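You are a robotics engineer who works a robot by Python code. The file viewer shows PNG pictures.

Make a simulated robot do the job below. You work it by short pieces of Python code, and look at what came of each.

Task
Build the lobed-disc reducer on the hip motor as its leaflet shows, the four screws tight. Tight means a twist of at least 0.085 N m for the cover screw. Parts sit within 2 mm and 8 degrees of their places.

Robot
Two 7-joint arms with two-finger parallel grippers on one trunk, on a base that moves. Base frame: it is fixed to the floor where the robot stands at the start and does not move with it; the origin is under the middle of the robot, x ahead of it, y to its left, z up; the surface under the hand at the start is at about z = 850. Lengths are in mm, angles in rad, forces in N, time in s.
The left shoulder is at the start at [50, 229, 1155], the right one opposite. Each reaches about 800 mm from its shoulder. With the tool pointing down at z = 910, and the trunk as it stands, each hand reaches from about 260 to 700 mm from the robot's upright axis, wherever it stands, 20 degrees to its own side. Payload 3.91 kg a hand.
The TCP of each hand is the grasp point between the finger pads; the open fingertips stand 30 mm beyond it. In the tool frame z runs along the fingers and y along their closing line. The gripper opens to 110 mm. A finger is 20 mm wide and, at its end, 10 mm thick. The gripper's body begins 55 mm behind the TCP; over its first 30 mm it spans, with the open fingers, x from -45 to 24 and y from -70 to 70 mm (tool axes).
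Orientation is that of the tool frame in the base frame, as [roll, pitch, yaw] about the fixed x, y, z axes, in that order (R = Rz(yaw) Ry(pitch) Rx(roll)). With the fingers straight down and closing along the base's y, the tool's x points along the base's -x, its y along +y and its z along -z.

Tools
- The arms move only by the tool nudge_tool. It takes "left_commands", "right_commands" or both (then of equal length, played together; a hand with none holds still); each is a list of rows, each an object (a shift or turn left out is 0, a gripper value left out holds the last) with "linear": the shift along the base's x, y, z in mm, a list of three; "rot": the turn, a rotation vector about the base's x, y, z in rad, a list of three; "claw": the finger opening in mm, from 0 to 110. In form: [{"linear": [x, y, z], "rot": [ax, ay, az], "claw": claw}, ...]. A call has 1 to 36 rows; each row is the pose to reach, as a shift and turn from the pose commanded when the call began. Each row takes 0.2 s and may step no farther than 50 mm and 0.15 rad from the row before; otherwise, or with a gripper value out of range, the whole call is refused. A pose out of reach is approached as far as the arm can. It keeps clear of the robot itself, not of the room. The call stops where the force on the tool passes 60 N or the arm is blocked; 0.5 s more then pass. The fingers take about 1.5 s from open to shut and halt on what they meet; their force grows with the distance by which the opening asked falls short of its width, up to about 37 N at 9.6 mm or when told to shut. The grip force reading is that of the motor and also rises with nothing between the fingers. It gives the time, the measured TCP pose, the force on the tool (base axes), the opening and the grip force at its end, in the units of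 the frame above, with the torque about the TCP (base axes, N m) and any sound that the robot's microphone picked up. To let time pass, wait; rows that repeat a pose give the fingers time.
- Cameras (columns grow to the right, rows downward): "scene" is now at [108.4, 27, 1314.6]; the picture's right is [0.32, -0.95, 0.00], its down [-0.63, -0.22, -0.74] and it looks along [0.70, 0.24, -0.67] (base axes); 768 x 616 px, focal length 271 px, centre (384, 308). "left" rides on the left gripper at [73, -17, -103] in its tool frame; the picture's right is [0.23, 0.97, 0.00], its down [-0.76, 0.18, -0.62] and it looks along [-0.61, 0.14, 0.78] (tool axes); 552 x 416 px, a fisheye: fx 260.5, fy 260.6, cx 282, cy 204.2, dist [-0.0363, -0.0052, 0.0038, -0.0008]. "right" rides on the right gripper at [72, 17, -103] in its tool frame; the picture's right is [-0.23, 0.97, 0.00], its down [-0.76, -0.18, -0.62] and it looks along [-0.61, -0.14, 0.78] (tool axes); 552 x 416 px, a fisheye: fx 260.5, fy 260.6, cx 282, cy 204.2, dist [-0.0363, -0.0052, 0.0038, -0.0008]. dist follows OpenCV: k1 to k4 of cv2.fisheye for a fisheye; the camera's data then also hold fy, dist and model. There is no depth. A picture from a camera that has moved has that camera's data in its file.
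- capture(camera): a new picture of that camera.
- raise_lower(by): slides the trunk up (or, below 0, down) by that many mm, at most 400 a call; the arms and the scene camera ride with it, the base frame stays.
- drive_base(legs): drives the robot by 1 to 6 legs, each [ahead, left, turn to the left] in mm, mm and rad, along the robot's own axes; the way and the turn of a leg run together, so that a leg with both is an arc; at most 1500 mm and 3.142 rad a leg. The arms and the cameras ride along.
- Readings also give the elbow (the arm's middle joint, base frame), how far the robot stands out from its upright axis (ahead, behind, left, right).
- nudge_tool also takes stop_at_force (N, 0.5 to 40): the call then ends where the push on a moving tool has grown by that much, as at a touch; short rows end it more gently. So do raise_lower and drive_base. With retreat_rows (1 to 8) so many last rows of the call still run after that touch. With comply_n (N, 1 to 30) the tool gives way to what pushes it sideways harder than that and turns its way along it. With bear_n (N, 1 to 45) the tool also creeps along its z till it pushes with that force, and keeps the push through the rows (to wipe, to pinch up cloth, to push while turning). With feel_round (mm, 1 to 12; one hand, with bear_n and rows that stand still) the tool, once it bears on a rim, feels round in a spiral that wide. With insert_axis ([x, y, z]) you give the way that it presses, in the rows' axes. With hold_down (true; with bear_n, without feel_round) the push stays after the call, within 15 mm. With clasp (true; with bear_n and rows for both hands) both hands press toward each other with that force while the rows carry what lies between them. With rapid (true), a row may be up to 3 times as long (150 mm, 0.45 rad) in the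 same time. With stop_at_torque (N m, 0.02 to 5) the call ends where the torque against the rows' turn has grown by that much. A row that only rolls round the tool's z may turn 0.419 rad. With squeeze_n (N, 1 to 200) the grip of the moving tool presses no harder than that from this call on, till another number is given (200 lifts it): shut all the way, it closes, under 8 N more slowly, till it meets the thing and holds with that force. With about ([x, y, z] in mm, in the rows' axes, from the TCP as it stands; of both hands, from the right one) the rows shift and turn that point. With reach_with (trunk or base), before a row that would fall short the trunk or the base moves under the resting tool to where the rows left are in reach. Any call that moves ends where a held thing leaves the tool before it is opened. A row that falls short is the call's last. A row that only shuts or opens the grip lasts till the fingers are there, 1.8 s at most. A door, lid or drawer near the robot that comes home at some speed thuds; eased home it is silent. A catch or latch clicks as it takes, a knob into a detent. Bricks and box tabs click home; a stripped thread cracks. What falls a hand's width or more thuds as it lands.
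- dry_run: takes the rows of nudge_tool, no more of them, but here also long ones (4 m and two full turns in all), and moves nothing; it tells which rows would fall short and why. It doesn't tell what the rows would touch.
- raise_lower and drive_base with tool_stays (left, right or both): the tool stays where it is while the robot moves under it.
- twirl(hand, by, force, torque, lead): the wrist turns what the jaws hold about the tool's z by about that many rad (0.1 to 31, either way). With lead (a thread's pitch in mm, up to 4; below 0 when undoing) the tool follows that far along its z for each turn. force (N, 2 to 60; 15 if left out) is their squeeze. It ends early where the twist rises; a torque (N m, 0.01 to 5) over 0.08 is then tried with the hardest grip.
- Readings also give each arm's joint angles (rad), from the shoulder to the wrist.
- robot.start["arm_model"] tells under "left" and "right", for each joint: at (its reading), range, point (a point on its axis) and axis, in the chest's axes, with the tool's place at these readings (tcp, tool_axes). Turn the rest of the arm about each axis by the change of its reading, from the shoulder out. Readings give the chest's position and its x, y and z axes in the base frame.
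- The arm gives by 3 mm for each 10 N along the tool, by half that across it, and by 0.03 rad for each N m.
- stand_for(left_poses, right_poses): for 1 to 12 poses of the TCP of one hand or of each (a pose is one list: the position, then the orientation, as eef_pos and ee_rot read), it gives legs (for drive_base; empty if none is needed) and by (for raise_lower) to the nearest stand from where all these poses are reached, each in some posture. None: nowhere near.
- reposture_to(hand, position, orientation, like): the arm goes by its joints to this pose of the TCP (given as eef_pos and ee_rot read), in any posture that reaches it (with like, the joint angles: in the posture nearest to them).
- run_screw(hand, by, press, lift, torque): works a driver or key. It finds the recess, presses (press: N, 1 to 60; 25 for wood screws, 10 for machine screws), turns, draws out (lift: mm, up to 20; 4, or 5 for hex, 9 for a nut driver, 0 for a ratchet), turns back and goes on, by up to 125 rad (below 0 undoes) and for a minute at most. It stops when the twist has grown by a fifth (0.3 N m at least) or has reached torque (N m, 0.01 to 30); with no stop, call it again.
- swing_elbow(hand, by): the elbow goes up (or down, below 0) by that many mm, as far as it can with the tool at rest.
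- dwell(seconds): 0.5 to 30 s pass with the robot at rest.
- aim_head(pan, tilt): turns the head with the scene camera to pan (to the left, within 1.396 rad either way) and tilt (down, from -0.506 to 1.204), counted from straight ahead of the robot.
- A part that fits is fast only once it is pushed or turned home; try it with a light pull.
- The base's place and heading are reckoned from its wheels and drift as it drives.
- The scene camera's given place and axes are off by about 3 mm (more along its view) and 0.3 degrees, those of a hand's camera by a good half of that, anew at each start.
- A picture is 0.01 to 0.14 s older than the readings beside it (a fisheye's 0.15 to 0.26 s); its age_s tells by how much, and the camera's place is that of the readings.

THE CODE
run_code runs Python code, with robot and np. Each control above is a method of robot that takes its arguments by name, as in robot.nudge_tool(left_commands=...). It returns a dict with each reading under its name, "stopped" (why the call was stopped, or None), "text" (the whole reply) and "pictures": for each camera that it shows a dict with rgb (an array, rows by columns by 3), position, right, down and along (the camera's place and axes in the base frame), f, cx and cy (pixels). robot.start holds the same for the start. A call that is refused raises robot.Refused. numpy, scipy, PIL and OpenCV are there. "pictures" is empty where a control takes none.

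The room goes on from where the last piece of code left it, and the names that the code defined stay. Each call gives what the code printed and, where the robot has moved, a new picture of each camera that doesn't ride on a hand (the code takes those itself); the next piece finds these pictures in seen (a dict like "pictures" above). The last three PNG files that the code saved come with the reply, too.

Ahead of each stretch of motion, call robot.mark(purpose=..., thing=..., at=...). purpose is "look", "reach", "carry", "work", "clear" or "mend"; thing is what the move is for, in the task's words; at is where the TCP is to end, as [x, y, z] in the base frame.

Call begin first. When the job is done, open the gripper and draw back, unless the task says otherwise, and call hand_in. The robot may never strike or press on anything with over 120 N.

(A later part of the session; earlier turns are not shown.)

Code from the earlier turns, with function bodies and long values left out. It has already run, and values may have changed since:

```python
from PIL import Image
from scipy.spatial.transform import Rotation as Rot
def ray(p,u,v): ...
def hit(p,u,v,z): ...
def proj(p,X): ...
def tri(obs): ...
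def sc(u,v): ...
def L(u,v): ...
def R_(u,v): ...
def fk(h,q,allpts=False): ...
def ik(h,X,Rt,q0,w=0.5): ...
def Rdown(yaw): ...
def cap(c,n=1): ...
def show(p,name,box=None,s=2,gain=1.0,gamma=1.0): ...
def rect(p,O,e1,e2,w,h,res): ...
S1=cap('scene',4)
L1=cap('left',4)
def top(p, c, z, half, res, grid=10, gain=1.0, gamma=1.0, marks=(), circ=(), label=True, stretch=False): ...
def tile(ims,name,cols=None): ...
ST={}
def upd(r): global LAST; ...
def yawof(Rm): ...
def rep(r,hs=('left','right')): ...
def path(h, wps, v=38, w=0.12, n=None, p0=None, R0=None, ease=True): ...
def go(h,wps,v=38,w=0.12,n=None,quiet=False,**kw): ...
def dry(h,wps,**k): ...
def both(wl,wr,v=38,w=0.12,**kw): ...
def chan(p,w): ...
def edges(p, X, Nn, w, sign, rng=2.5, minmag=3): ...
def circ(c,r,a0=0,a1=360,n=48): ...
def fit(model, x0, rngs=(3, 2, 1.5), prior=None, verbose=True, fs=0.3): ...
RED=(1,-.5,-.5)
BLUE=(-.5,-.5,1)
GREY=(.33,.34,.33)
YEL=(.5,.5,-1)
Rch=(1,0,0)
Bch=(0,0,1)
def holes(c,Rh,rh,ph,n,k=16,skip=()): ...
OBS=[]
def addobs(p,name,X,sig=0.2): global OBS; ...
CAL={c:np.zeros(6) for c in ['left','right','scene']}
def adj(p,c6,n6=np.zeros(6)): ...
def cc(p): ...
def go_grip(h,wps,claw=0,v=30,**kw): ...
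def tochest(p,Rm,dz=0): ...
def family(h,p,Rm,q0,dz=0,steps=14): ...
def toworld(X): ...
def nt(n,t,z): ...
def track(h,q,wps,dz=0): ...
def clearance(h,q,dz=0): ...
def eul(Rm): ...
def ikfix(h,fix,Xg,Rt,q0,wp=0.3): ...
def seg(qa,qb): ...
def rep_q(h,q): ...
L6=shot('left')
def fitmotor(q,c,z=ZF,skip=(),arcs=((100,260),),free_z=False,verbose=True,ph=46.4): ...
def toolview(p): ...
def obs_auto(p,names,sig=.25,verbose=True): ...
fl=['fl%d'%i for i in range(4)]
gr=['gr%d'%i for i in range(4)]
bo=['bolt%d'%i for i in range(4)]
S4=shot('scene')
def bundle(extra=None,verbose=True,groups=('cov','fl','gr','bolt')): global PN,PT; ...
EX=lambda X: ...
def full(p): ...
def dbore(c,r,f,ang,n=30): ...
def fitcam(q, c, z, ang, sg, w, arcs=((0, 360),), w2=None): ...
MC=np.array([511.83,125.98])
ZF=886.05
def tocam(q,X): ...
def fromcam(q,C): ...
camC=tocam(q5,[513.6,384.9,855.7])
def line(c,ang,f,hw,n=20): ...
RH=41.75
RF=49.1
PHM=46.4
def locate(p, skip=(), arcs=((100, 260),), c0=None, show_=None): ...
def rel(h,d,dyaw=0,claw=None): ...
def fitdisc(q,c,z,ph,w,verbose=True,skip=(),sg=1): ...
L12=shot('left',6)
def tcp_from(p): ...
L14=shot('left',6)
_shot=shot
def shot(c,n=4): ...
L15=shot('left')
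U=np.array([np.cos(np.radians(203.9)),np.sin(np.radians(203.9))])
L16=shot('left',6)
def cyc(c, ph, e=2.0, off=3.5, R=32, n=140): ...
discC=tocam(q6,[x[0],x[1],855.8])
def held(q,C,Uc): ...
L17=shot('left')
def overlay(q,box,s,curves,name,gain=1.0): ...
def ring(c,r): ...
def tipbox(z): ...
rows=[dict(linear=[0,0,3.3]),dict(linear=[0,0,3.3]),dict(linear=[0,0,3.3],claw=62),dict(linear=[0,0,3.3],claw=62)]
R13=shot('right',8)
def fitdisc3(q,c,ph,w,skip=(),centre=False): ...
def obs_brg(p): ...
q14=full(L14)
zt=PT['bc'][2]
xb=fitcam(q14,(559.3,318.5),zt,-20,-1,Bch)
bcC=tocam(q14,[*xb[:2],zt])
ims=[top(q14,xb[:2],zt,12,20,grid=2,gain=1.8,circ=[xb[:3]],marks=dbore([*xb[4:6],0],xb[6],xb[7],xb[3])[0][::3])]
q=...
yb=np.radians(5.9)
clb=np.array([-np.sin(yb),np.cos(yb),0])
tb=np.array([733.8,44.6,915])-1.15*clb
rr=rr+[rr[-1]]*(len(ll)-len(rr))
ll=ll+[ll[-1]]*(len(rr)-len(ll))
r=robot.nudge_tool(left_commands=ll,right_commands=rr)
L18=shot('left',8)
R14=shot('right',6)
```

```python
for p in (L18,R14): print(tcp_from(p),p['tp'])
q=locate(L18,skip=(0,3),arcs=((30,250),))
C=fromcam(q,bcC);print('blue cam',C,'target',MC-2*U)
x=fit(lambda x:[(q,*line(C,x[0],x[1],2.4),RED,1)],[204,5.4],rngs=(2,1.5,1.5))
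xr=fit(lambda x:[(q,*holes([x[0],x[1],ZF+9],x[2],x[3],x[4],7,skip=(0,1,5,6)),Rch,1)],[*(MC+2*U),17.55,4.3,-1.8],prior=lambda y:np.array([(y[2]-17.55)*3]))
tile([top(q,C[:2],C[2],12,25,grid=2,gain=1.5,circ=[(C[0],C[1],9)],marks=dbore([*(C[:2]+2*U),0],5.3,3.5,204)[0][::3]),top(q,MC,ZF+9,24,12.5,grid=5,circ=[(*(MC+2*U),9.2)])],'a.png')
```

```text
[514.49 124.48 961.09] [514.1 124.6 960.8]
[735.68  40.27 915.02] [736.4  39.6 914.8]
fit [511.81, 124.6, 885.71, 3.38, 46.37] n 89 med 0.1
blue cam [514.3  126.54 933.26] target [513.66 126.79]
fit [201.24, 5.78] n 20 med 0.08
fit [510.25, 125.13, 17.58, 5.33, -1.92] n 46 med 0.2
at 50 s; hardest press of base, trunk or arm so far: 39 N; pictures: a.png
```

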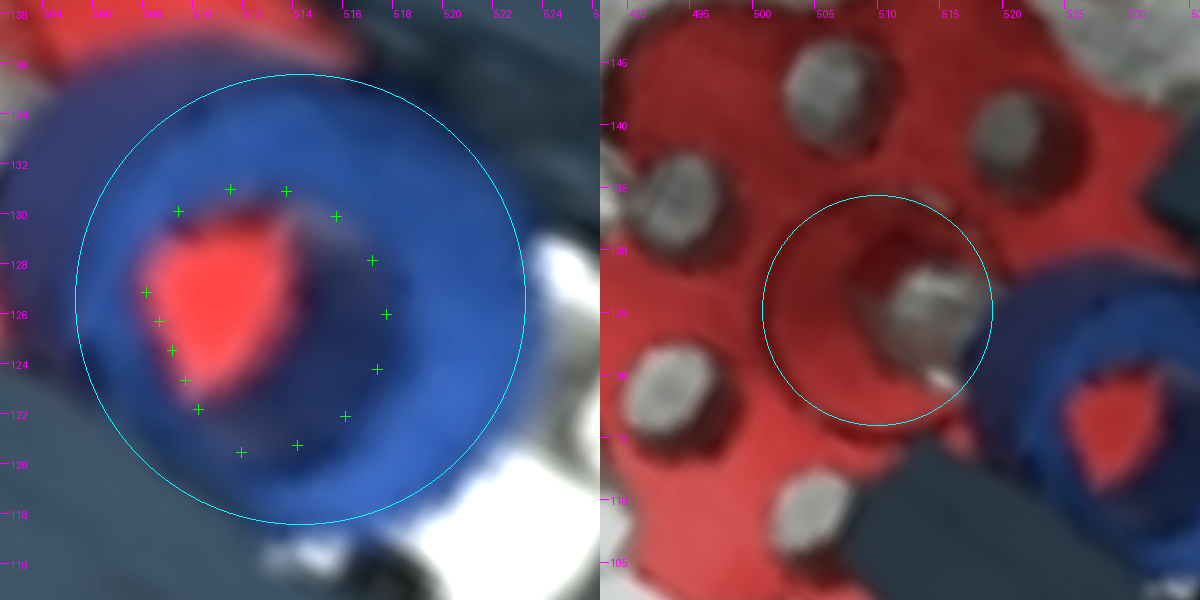

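```python
go('left',[rel('left',[-.85,.6,-16],.7)],v=10)
L19=shot('left',8)
q=locate(L19,skip=(0,3),arcs=((30,250),))
C=fromcam(q,bcC);print('blue cam',C,'target',MC-2*U+[-.2,.45])
show(L19,'l.png',(170,30,410,230),5)
```

```text
t 51.0 stopped: None
  > left joints allow a turn about the tool's z of: [0.349, -5.76]
  > hardest press of base, trunk or arm so far: 39 N
left p [513.5 126.1 945.4] yaw -41.6 z [-0.002, -0.003, -1.0] w 17.9 g 37.5 F [ 0.2 -0.9 -0.5] T [-0.01  0.    0.  ] q [ 1.53  0.17 -1.68  1.81 -1.63  1.46 -2.64]
chest [ 173.9   15.9 1182.5]
fit [511.11, 128.04, 881.22, 3.35, 46.97] n 89 med 0.11
blue cam [513.66 125.25 921.39] target [513.46 127.24]
at 51 s; hardest press of base, trunk or arm so far: 39 N; pictures: scene, l.png
```

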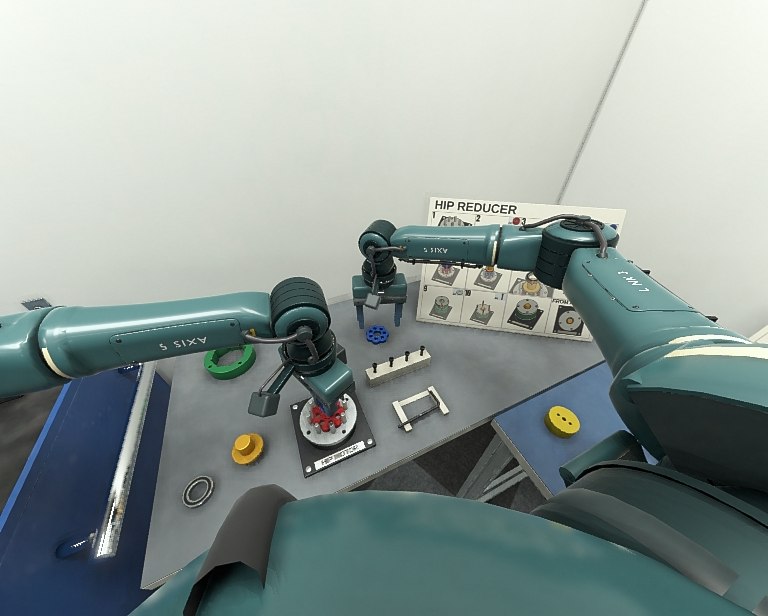

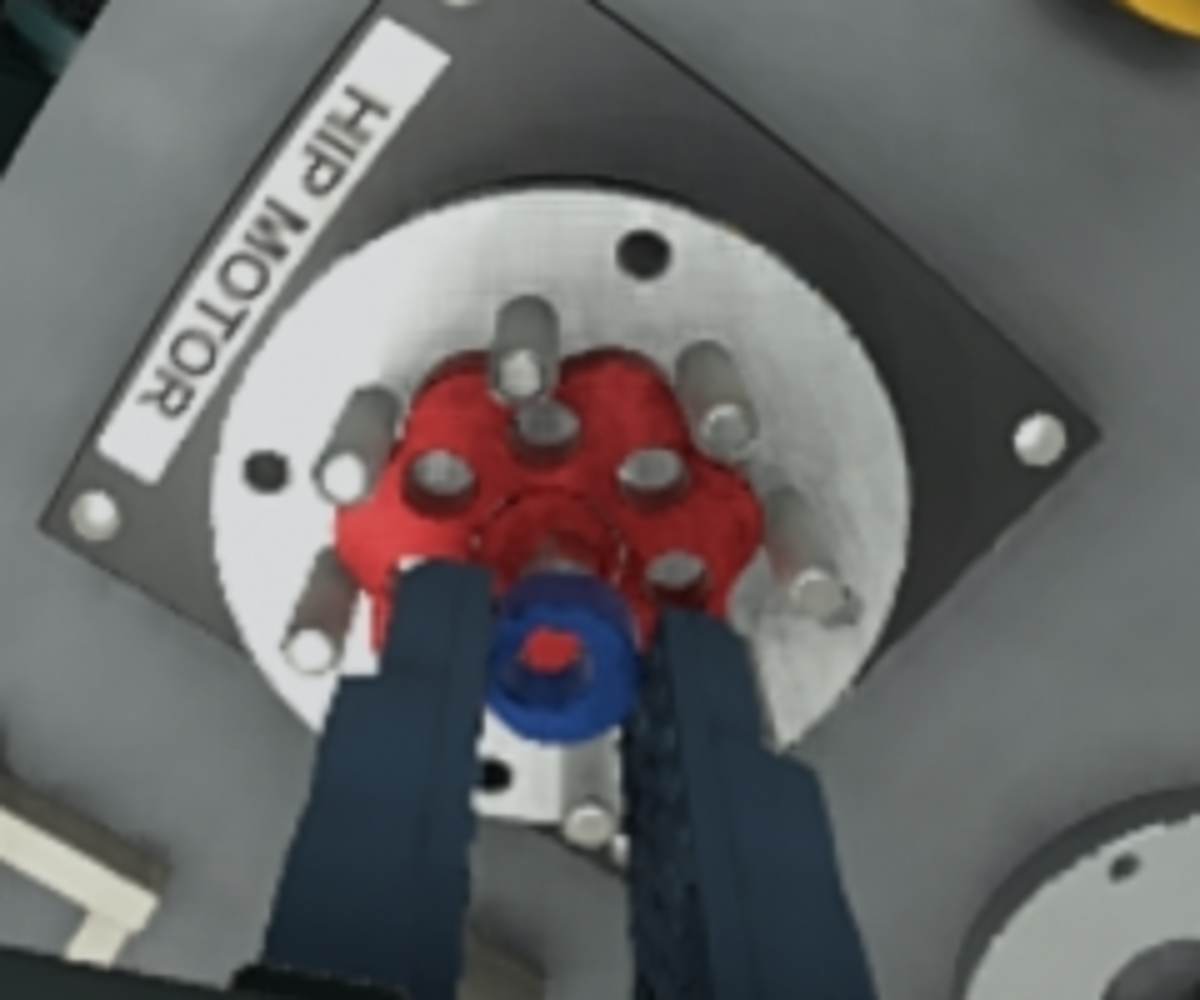

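```python
L20=shot('left',6);print(L20['age_s'],L20['position'],L19['position'],np.abs(L20['avg']-L19['avg']).mean())
q=locate(L20,skip=(0,3),arcs=((30,250),))
print(fromcam(q,bcC))
top(q,MC,ZF,55,9,circ=[(*MC,RF)]+[(MC[0]+RH*np.cos(np.radians(PHM+90*i)),MC[1]+RH*np.sin(np.radians(PHM+90*i)),3.3) for i in range(4)]).save('a.png')
```

```text
0.248 [ 447.9  162.4 1047.3] [ 447.9  162.4 1047.3] 2.609283
fit [511.12, 128.03, 881.24, 3.36, 46.97] n 89 med 0.13
[513.66 125.25 921.37]
at 51 s; hardest press of base, trunk or arm so far: 39 N; pictures: a.png
```

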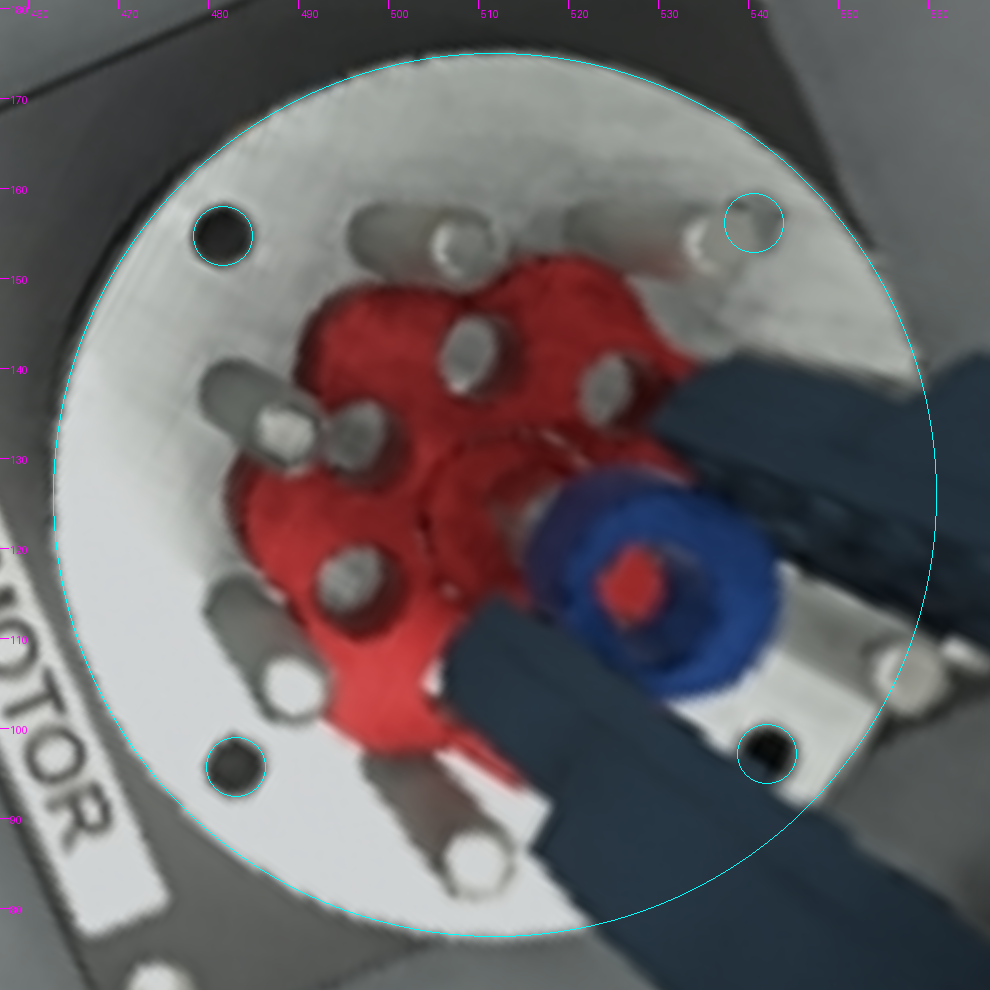

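```python
r=robot.dwell(seconds=0.5);rep(r)
def shot(c,n=4):
    p=_shot(c,n); return p
_path=path
def go(h,wps,v=38,w=0.12,n=None,hold=1,**kw):
    rows=path(h,wps,v,w,n); rows+= [dict(rows[-1])]*hold
    r=robot.nudge_tool(**{h+'_commands':rows},**kw); rep(r,(h,)); return r
L20=shot('left',6)
q=locate(L20,skip=(0,),arcs=((30,250),))
C=fromcam(q,bcC);print('blue cam',C,'target',MC-2*U+[-.2,.45])
R15=shot('right',6);print(tcp_from(R15));xd=fitdisc(cc(R15),(733.8,44.6),855.8,18.8,Bch)
```

```text
t 51.5 stopped: None
  > hardest press of base, trunk or arm so far: 39 N
left p [513.6 126.  945.5] yaw -41.6 z [-0.002, -0.003, -1.0] w 17.9 g 37.5 F [-0.3  0.1  0. ] T [-0.02  0.02 -0.03] q [ 1.53  0.17 -1.68  1.81 -1.63  1.46 -2.64]
right p [736.4  39.5 914.9] yaw 5.8 z [-0.003, 0.003, -1.0] w 72.3 g 0.1 F [ 0.1 -0.1  0.2] T [-0.03  0.   -0.03] q [ 1.44  0.68 -1.62  1.47 -1.66  1.43 -2.02]
chest [ 173.9   15.9 1182.5]
fit [511.06, 127.14, 885.81, 3.34, 46.55] n 106 med 0.19
blue cam [513.82 126.1  916.96] target [513.46 127.24]
[735.68  40.27 915.22]
fit [734.17, 46.5, 17.6, 4.53, 19.13, 10.0] n 160 med 0.2
at 52 s; hardest press of base, trunk or arm so far: 39 N; pictures: scene
```

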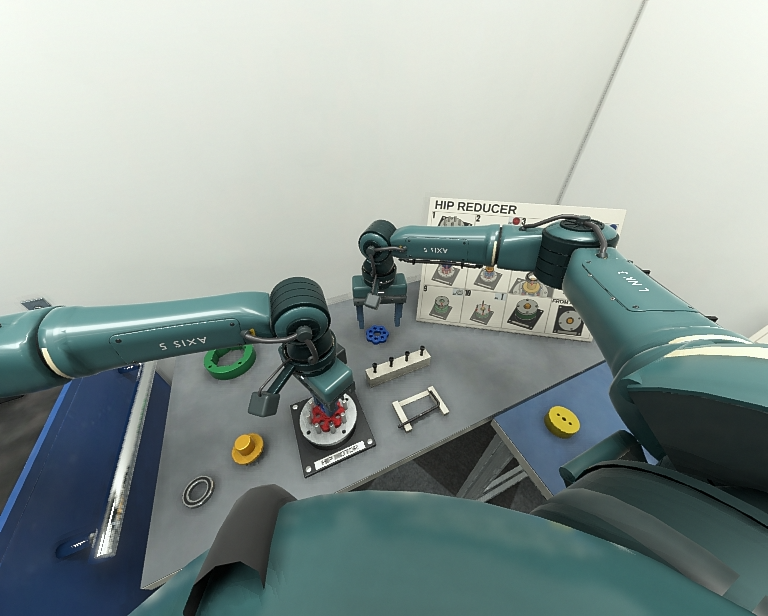

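```python
robot.mark(purpose='work',thing='blue cam onto the motor shaft',at=[513.3,127,932])
rows=[dict(linear=[-.35,1.0,-z]) for z in (0.5,1.5,3,4.5,6,8,10,12,14,16)]
r=robot.nudge_tool(left_commands=rows,stop_at_force=5);rep(r,('left',))
L21=shot('left',6);show(L21,'l.png',(170,30,410,230),5)
q=locate(L21,skip=(0,3),arcs=((30,250),));print(fromcam(q,bcC))
```

```text
t 53.5 stopped: stopped in row 7 (left hand): the force on the tool changed by as much as was asked; the commanded pose now lies on the row's line, as far along as the tool got
  > left joints allow a turn about the tool's z of: [0.349, -5.76]
  > hardest press of base, trunk or arm so far: 39 N
  > stopped in row 7 (left hand): the force on the tool changed by as much as was asked; the commanded pose now lies on the row's line, as far along as the tool got
left p [513.8 127.9 941.8] yaw -41.7 z [0.002, -0.004, -1.0] w 17.9 g 36.9 F [ 2.3 -0.5 -0.4] T [-0.02 -0.1  -0.02] q [ 1.53  0.17 -1.69  1.82 -1.64  1.45 -2.63]
chest [ 174.2   15.9 1182.5]
fit [512.21, 127.31, 887.27, 3.39, 46.53] n 89 med 0.11
[513.24 127.05 912.96]
at 53 s; hardest press of base, trunk or arm so far: 39 N; pictures: scene, l.png
```

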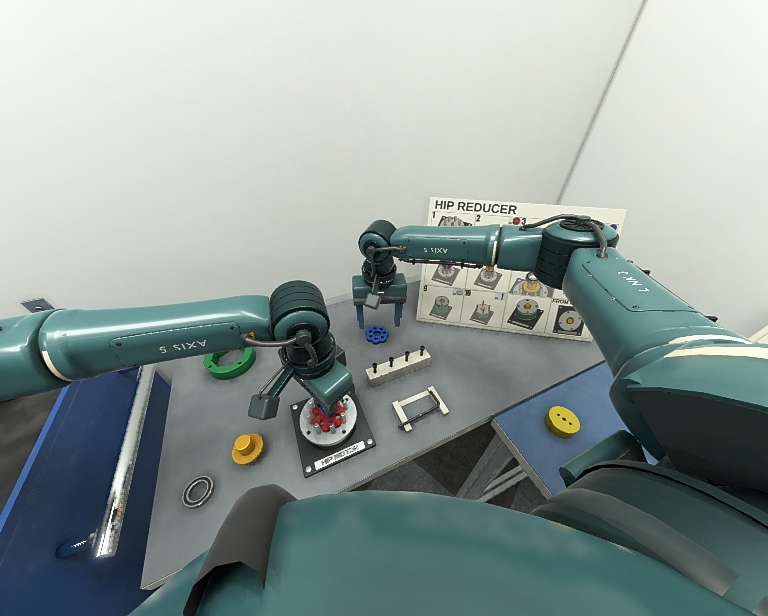

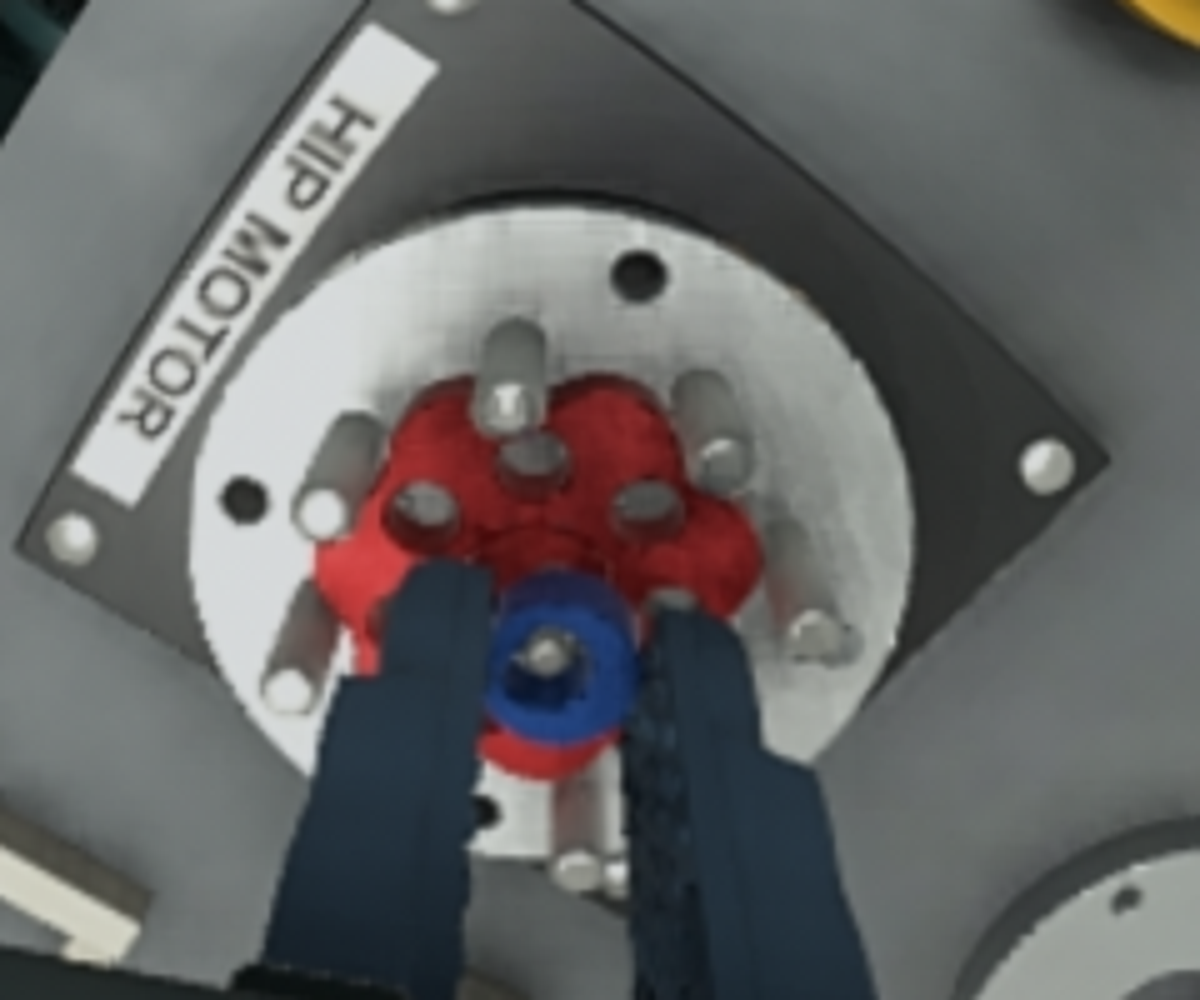

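```python
rows=[dict(linear=[.55,-.1,-z],rot=[0,0,np.radians(a_)]) for z,a_ in ((0,0),(1,1),(2,1.5),(3,0),(4.5,-1),(6,0),(8,0),(10,0),(12.5,0))]
r=robot.nudge_tool(left_commands=rows,stop_at_force=8);rep(r,('left',))
L22=shot('left',6);show(L22,'l.png',(170,30,410,230),5)
q=locate(L22,skip=(0,3),arcs=((30,250),));print(fromcam(q,bcC))
```

```text
t 56.0 stopped: stopped in row 9 (left hand): the force on the tool changed by as much as was asked; the commanded pose now lies on the row's line, as far along as the tool got
  > left joints allow a turn about the tool's z of: [0.349, -5.76]
  > hardest press of base, trunk or arm so far: 39 N
  > stopped in row 9 (left hand): the force on the tool changed by as much as was asked; the commanded pose now lies on the row's line, as far along as the tool got
left p [513.9 128.4 933.8] yaw -41.5 z [-0.002, -0.006, -1.0] w 17.9 g 37.1 F [-0.2 -0.8  1.1] T [-0.01 -0.01  0.  ] q [ 1.51  0.17 -1.7   1.81 -1.66  1.44 -2.64]
chest [ 173.8   15.9 1182.4]
fit [511.81, 127.01, 886.75, 3.34, 46.72] n 88 med 0.11
[513.52 127.13 905.17]
at 56 s; hardest press of base, trunk or arm so far: 39 N; pictures: scene, l.png
```

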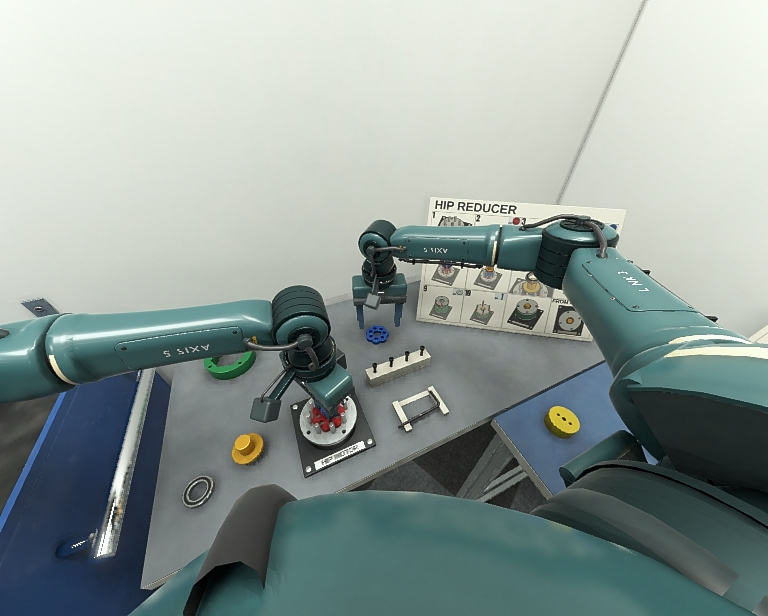

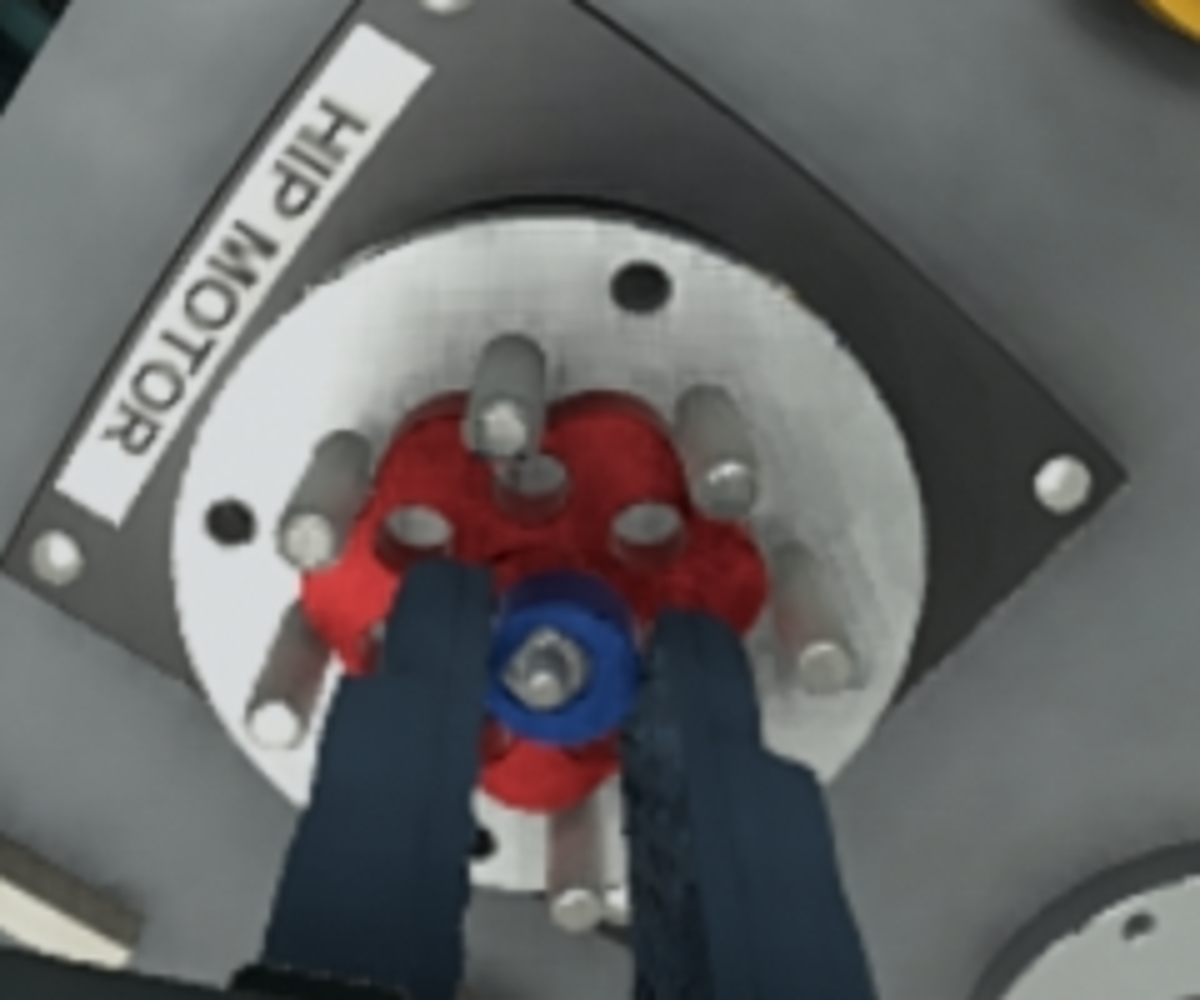

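```python
for p,a1,a2 in ((L14,(0,360),(-130,60)),(L15,(0,360),(-130,100)),(L12,(0,360),(-130,100)),(L16,(0,360),(-20,230)),(L6,(0,360),(120,330))):
    q=full(p)
    x=fit(lambda x:[(q,*circ([x[0],x[1],892.5],x[2],*a1),GREY,0)],[463.5,257,12.2],rngs=(4,2,1.5))
    x=fit(lambda x:[(q,*circ([x[0],x[1],869],x[2],*a2),YEL,-1)],[463.5,257,24],rngs=(4,2,1.5))
ims=[]
for p in (L14,L12,L15,S4,S1,L1):
    q=full(p);uv=proj(q,[463.5,257,865]);hw=int(38*q['f']/np.linalg.norm(q['position']-[463.5,257,865])*1.2)
    box=(int(uv[0])-hw,int(uv[1])-hw,int(uv[0])+hw,int(uv[1])+hw)
    ims.append(Image.fromarray(np.clip(255*(p['avg']/255*1.2)**.7,0,255).astype(np.uint8)).crop(box).resize((500,500),Image.BICUBIC))
tile(ims,'a.png',3)
tile([top(full(p),(463.5,257),846.7,32,8,grid=5,gamma=.6,circ=[(463.5,257,17.55)]) for p in (L14,L12,S4,S1)],'b.png',2)
```

```text
fit [460.11, 256.22, 11.65] n 48 med 0.18
fit [461.55, 256.09, 24.34] n 48 med 0.1
fit [461.64, 256.21, 11.44] n 47 med 0.11
fit [463.67, 256.12, 24.19] n 48 med 0.2
fit [461.11, 256.21, 11.51] n 47 med 0.11
fit [465.03, 256.07, 23.83] n 44 med 0.45
fit [463.36, 255.66, 11.3] n 47 med 0.12
fit [463.65, 256.39, 24.37] n 48 med 0.1
fit [463.46, 257.57, 11.73] n 48 med 0.11
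fit [463.64, 256.64, 24.13] n 48 med 0.09
at 56 s; hardest press of base, trunk or arm so far: 39 N; pictures: a.png, b.png
```

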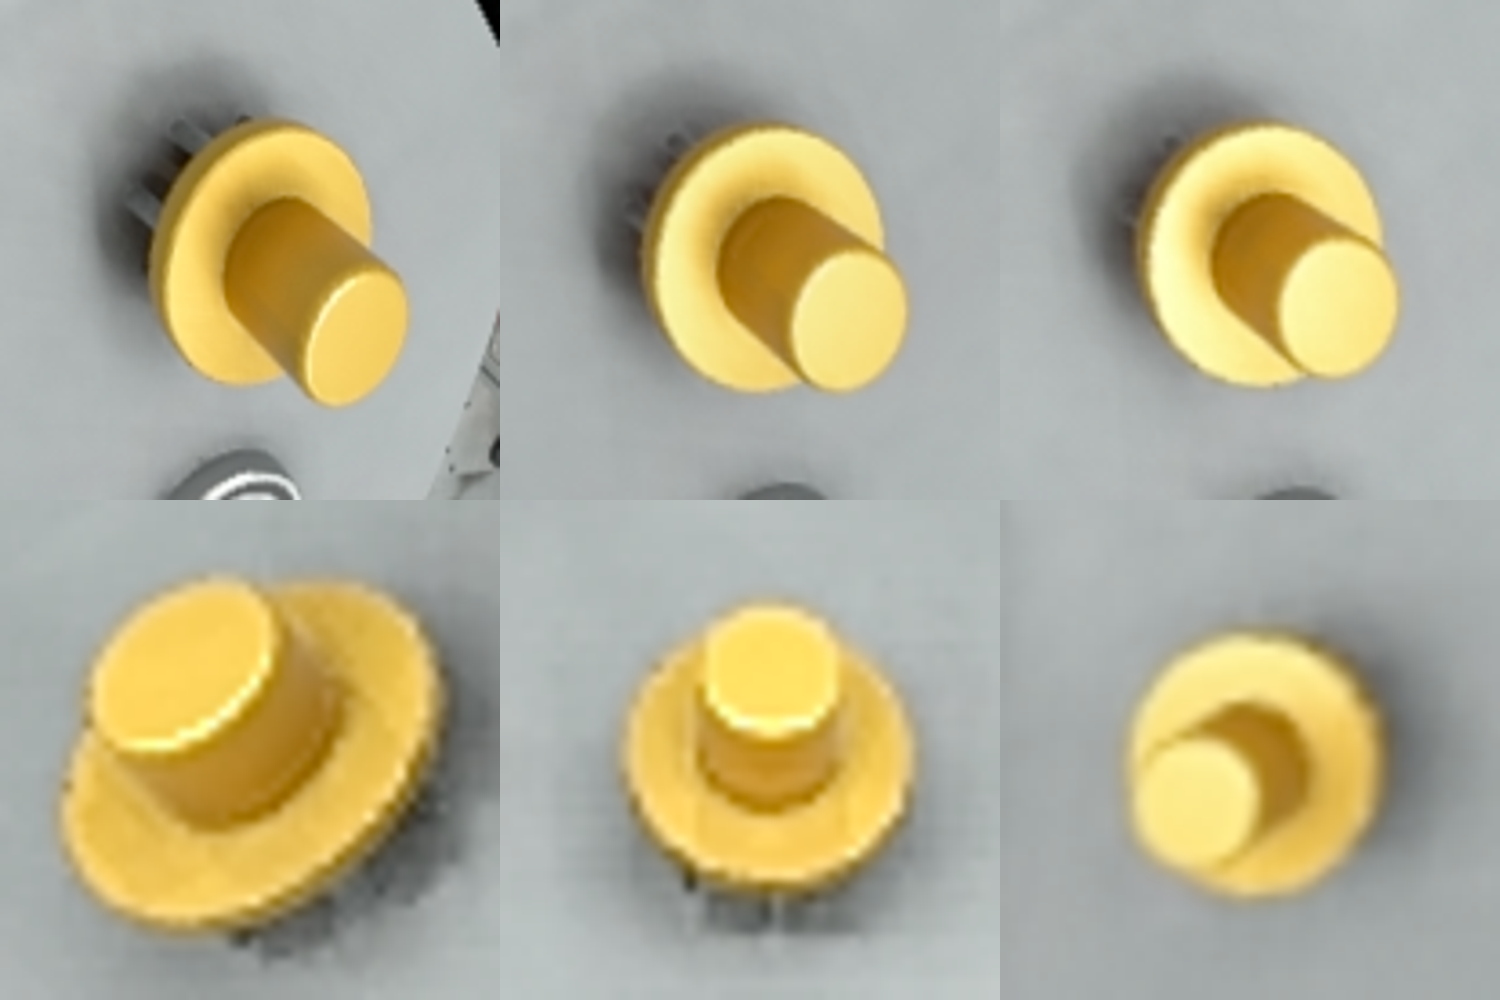

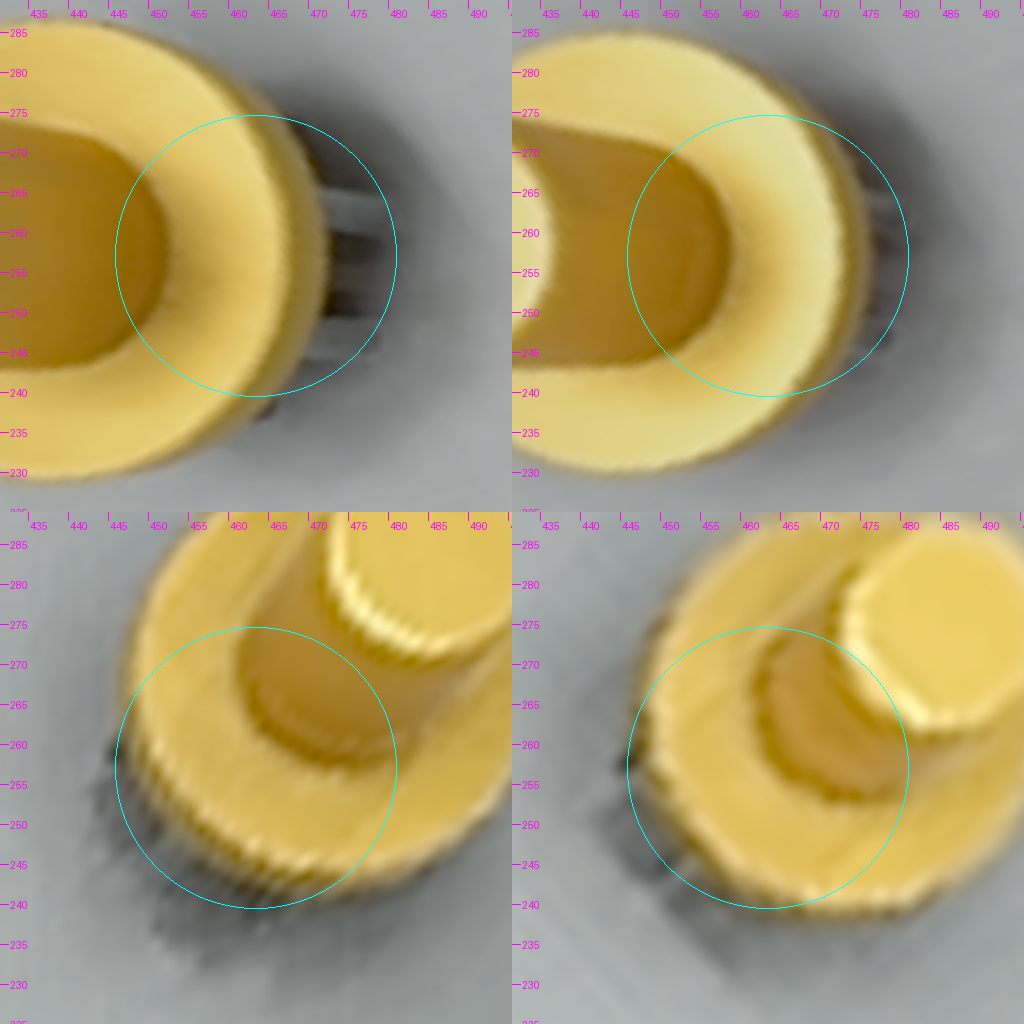

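```python
robot.mark(purpose='clear',thing='blue cam; right hand reaches for the blue disc',at=[455,315,985])
d=np.array([734.3,45.0,884.8])-tcp_from(R15)
ll=[dict(claw=22.5),dict(linear=[0,0,5],claw=22.5)]+path('left',[(ST['left']['p']+[0,0,28],None,22.5),([490,200,985],Rdown(np.radians(-28)),40),([455,315,985],Rdown(np.radians(-10)),40)])
ll[2:]=[x for x in ll[2:] if x['linear'][2]>5]
rr=path('right',[(ST['right']['p']+d,Rdown(np.radians(6.2)),72)],n=6);rr=rr+[rr[-1]]*(len(ll)-len(rr))
print(robot.dry_run(left_commands=ll,right_commands=rr)['text'],[x['linear'] for x in ll[1:6]])
r=robot.nudge_tool(left_commands=ll,right_commands=rr);rep(r);print('clear',clearance('left',ST['left']['q']))
R16=shot('right',6);print(tcp_from(R16));xd=fitdisc(cc(R16),(734.2,46.3),855.8,19,Bch)
show(R16,'r.png',(190,60,390,230),5)
```

```text
every row is in reach [[0, 0, 5], [0.0, 0.0, 22.364], [-2.504, 7.364, 36.921], [-13.644, 40.42, 47.76], [-25.865, 77.761, 51.2]]
t 58.4 stopped: None
  > left joints allow a turn about the tool's z of: [0.524, -5.411]
  > right joints allow a turn about the tool's z of: [5.061, -0.873]
  > hardest press of base, trunk or arm so far: 39 N
left p [453.1 315.3 984.9] yaw -10.1 z [0.002, 0.005, -1.0] w 39.9 g 0.1 F [0.4 0.  0.9] T [-0.03 -0.02 -0.02] q [ 1.6   0.82 -1.63  2.12 -1.58  1.53 -2.44]
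right p [734.5  44.1 885.3] yaw 6.3 z [-0.002, 0.004, -1.0] w 72.3 g 0.0 F [-0.2  0.5 -0.3] T [ 0.    0.01 -0.01] q [ 1.39  0.65 -1.64  1.43 -1.69  1.37 -2.03]
chest [ 173.9   15.9 1182.5]
clear 75.55840194387139
[733.76  44.93 885.15]
fit [733.53, 45.94, 17.63, 4.51, 18.98, 9.91] n 160 med 0.19
at 58 s; hardest press of base, trunk or arm so far: 39 N; pictures: scene, r.png
```

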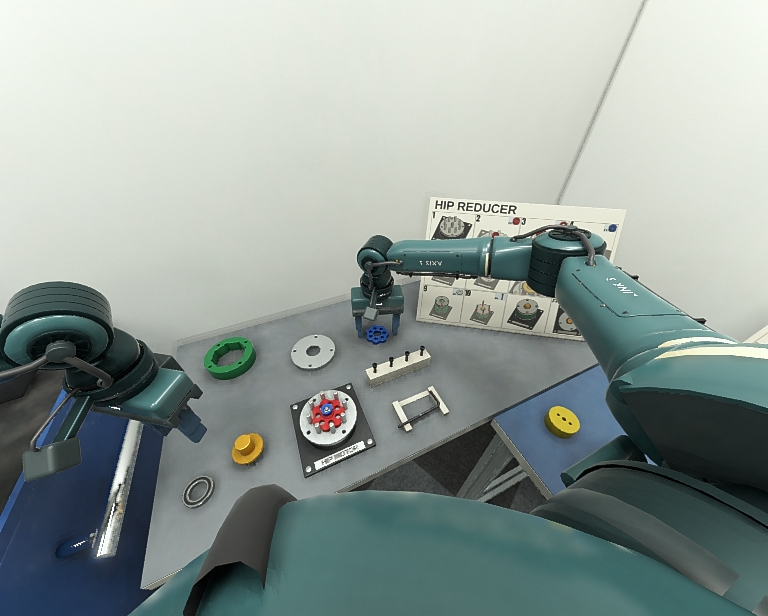

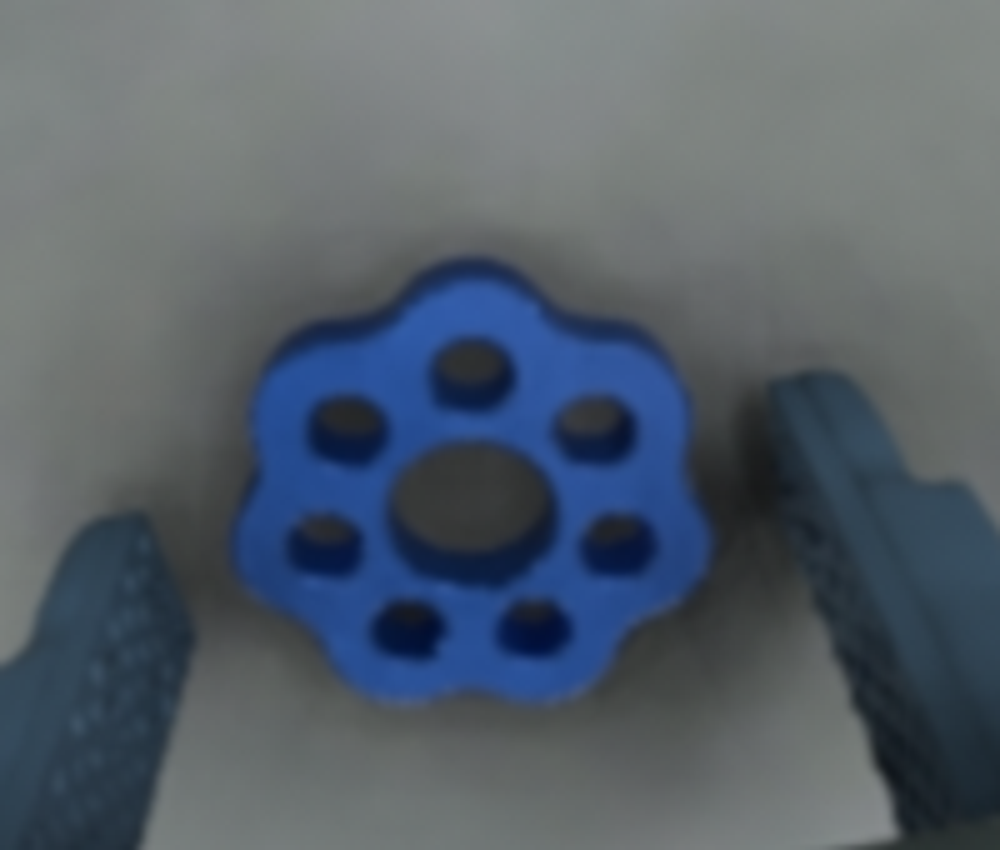

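```python
robot.mark(purpose='reach',thing='blue disc',at=[734.5,44.1,885.3])
r=robot.nudge_tool(right_commands=[dict(claw=0),dict(claw=0)],squeeze_n=22);rep(r,('right',))
R17=shot('right',6);q=cc(R17);x=fitdisc(q,(733.5,45.9),855.8,19,Bch)
assert 52<ST['right']['w']<57
bdC=tocam(q,[x[0],x[1],855.8]);bdU=tocam(q,q['position']+[np.cos(np.radians(x[4])),np.sin(np.radians(x[4])),0]);print(bdC,discC)
yaw=np.degrees(yawof(ST['right']['R']))+(-1.81-x[4])
off=Rot.from_euler('z',np.radians(-1.81-x[4])).apply(np.r_[x[:2],0]-np.r_[tcp_from(R17)[:2],0])
tg=np.r_[MC-1.9*U,956]-off
robot.mark(purpose='carry',thing='blue disc',at=tg.tolist())
go('right',[(ST['right']['p']+[-3,1,45],None,None),([660,85,972],Rdown(np.radians(-4)),None),([540,122,972],Rdown(np.radians(yaw)),None),(tg,Rdown(np.radians(yaw)),None)],v=32,hold=2)
R18=shot('right',8);show(R18,'r.png',(170,30,410,230),5)
q=locate(R18,skip=(0,3),arcs=((90,250),))
c,a=held(q,bdC,bdU);print(c,a,'target',MC-1.9*U,-1.81)
```

```text
t 59.7 stopped: None
  > right joints allow a turn about the tool's z of: [5.061, -0.873]
  > hardest press of base, trunk or arm so far: 39 N
right p [734.6  44.2 885.4] yaw 6.3 z [-0.001, 0.004, -1.0] w 54.8 g 22.2 F [ 0.2  1.1 -0.3] T [ 0.01 -0.02  0.04] q [ 1.39  0.65 -1.64  1.43 -1.69  1.37 -2.03]
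chest [ 173.9   15.9 1182.5]
fit [733.46, 46.03, 17.61, 4.51, 19.06, 9.91] n 160 med 0.2
[  1.07 -23.84 148.1 ] [  1.19 -21.06 145.28]
t 62.6 stopped: None
  > right joints allow a turn about the tool's z of: [4.014, -2.094]
  > hardest press of base, trunk or arm so far: 39 N
right p [513.3 129.1 956.4] yaw -14.6 z [0.003, -0.004, -1.0] w 54.8 g 21.6 F [ 0.   0.5 -1.5] T [ 0.02 -0.01  0.04] q [ 1.47  0.41 -1.61  2.   -1.69  1.54 -0.88]
chest [ 174.8   17.2 1188.6]
fit [511.53, 126.52, 885.98, 3.15, 46.46] n 89 med 0.1
[513.13 127.3  926.36] -1.904951012302963 target [513.57 126.75] -1.81
at 63 s; hardest press of base, trunk or arm so far: 39 N; pictures: scene, r.png
```

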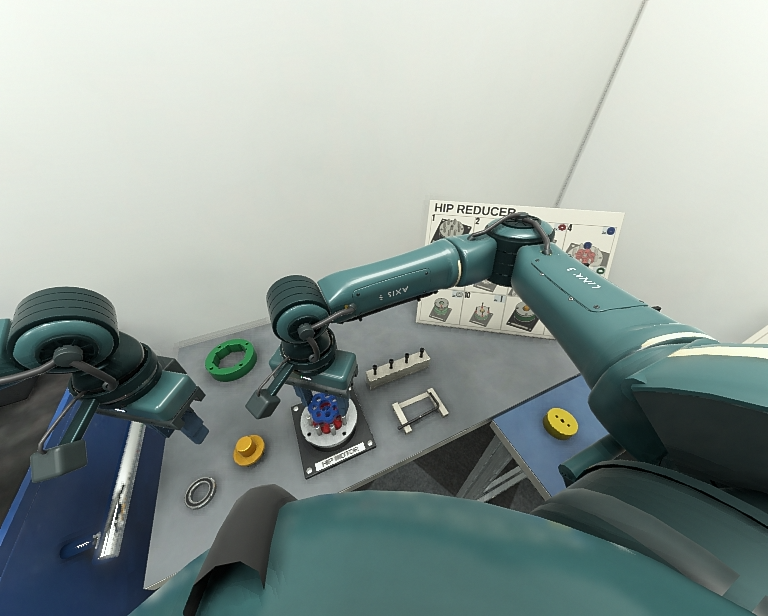

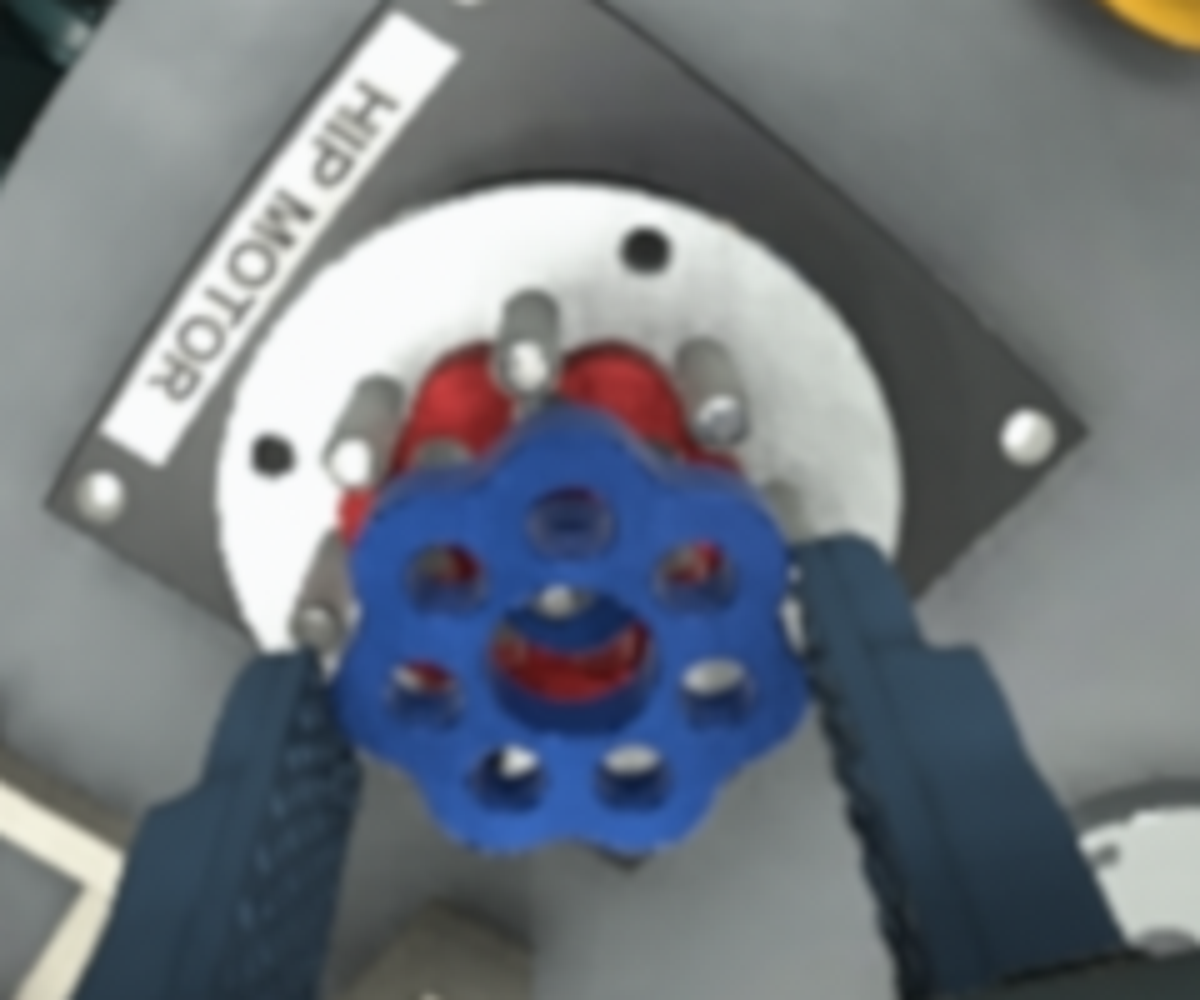

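```python
robot.mark(purpose='work',thing='blue disc between the pins',at=[513.7,128.8,947.2])
rows=[dict(linear=[.4,-.3,-z]) for z in (1.5,4,6,8,9.1,9.1)]
r=robot.nudge_tool(right_commands=rows,stop_at_force=4);rep(r,('right',))
R19=shot('right',8);show(R19,'r.png',(170,30,410,230),5)
q=locate(R19,skip=(0,3),arcs=((90,250),))
c,a=held(q,bdC,bdU);print(c,a,'target',MC-1.9*U,-1.81)
```

```text
t 64.0 stopped: None
  > right joints allow a turn about the tool's z of: [4.014, -2.094]
  > hardest press of base, trunk or arm so far: 39 N
right p [512.9 127.  947.2] yaw -14.5 z [0.006, -0.002, -1.0] w 54.8 g 21.4 F [2.4 2.4 0.5] T [ 0.08 -0.05  0.  ] q [ 1.45  0.42 -1.62  2.   -1.72  1.53 -0.88]
chest [ 174.9   17.4 1188.6]
fit [512.41, 127.76, 885.02, 3.21, 46.44] n 89 med 0.09
[513.51 126.51 917.4 ] -1.8853094418670326 target [513.57 126.75] -1.81
at 64 s; hardest press of base, trunk or arm so far: 39 N; pictures: scene, r.png
```

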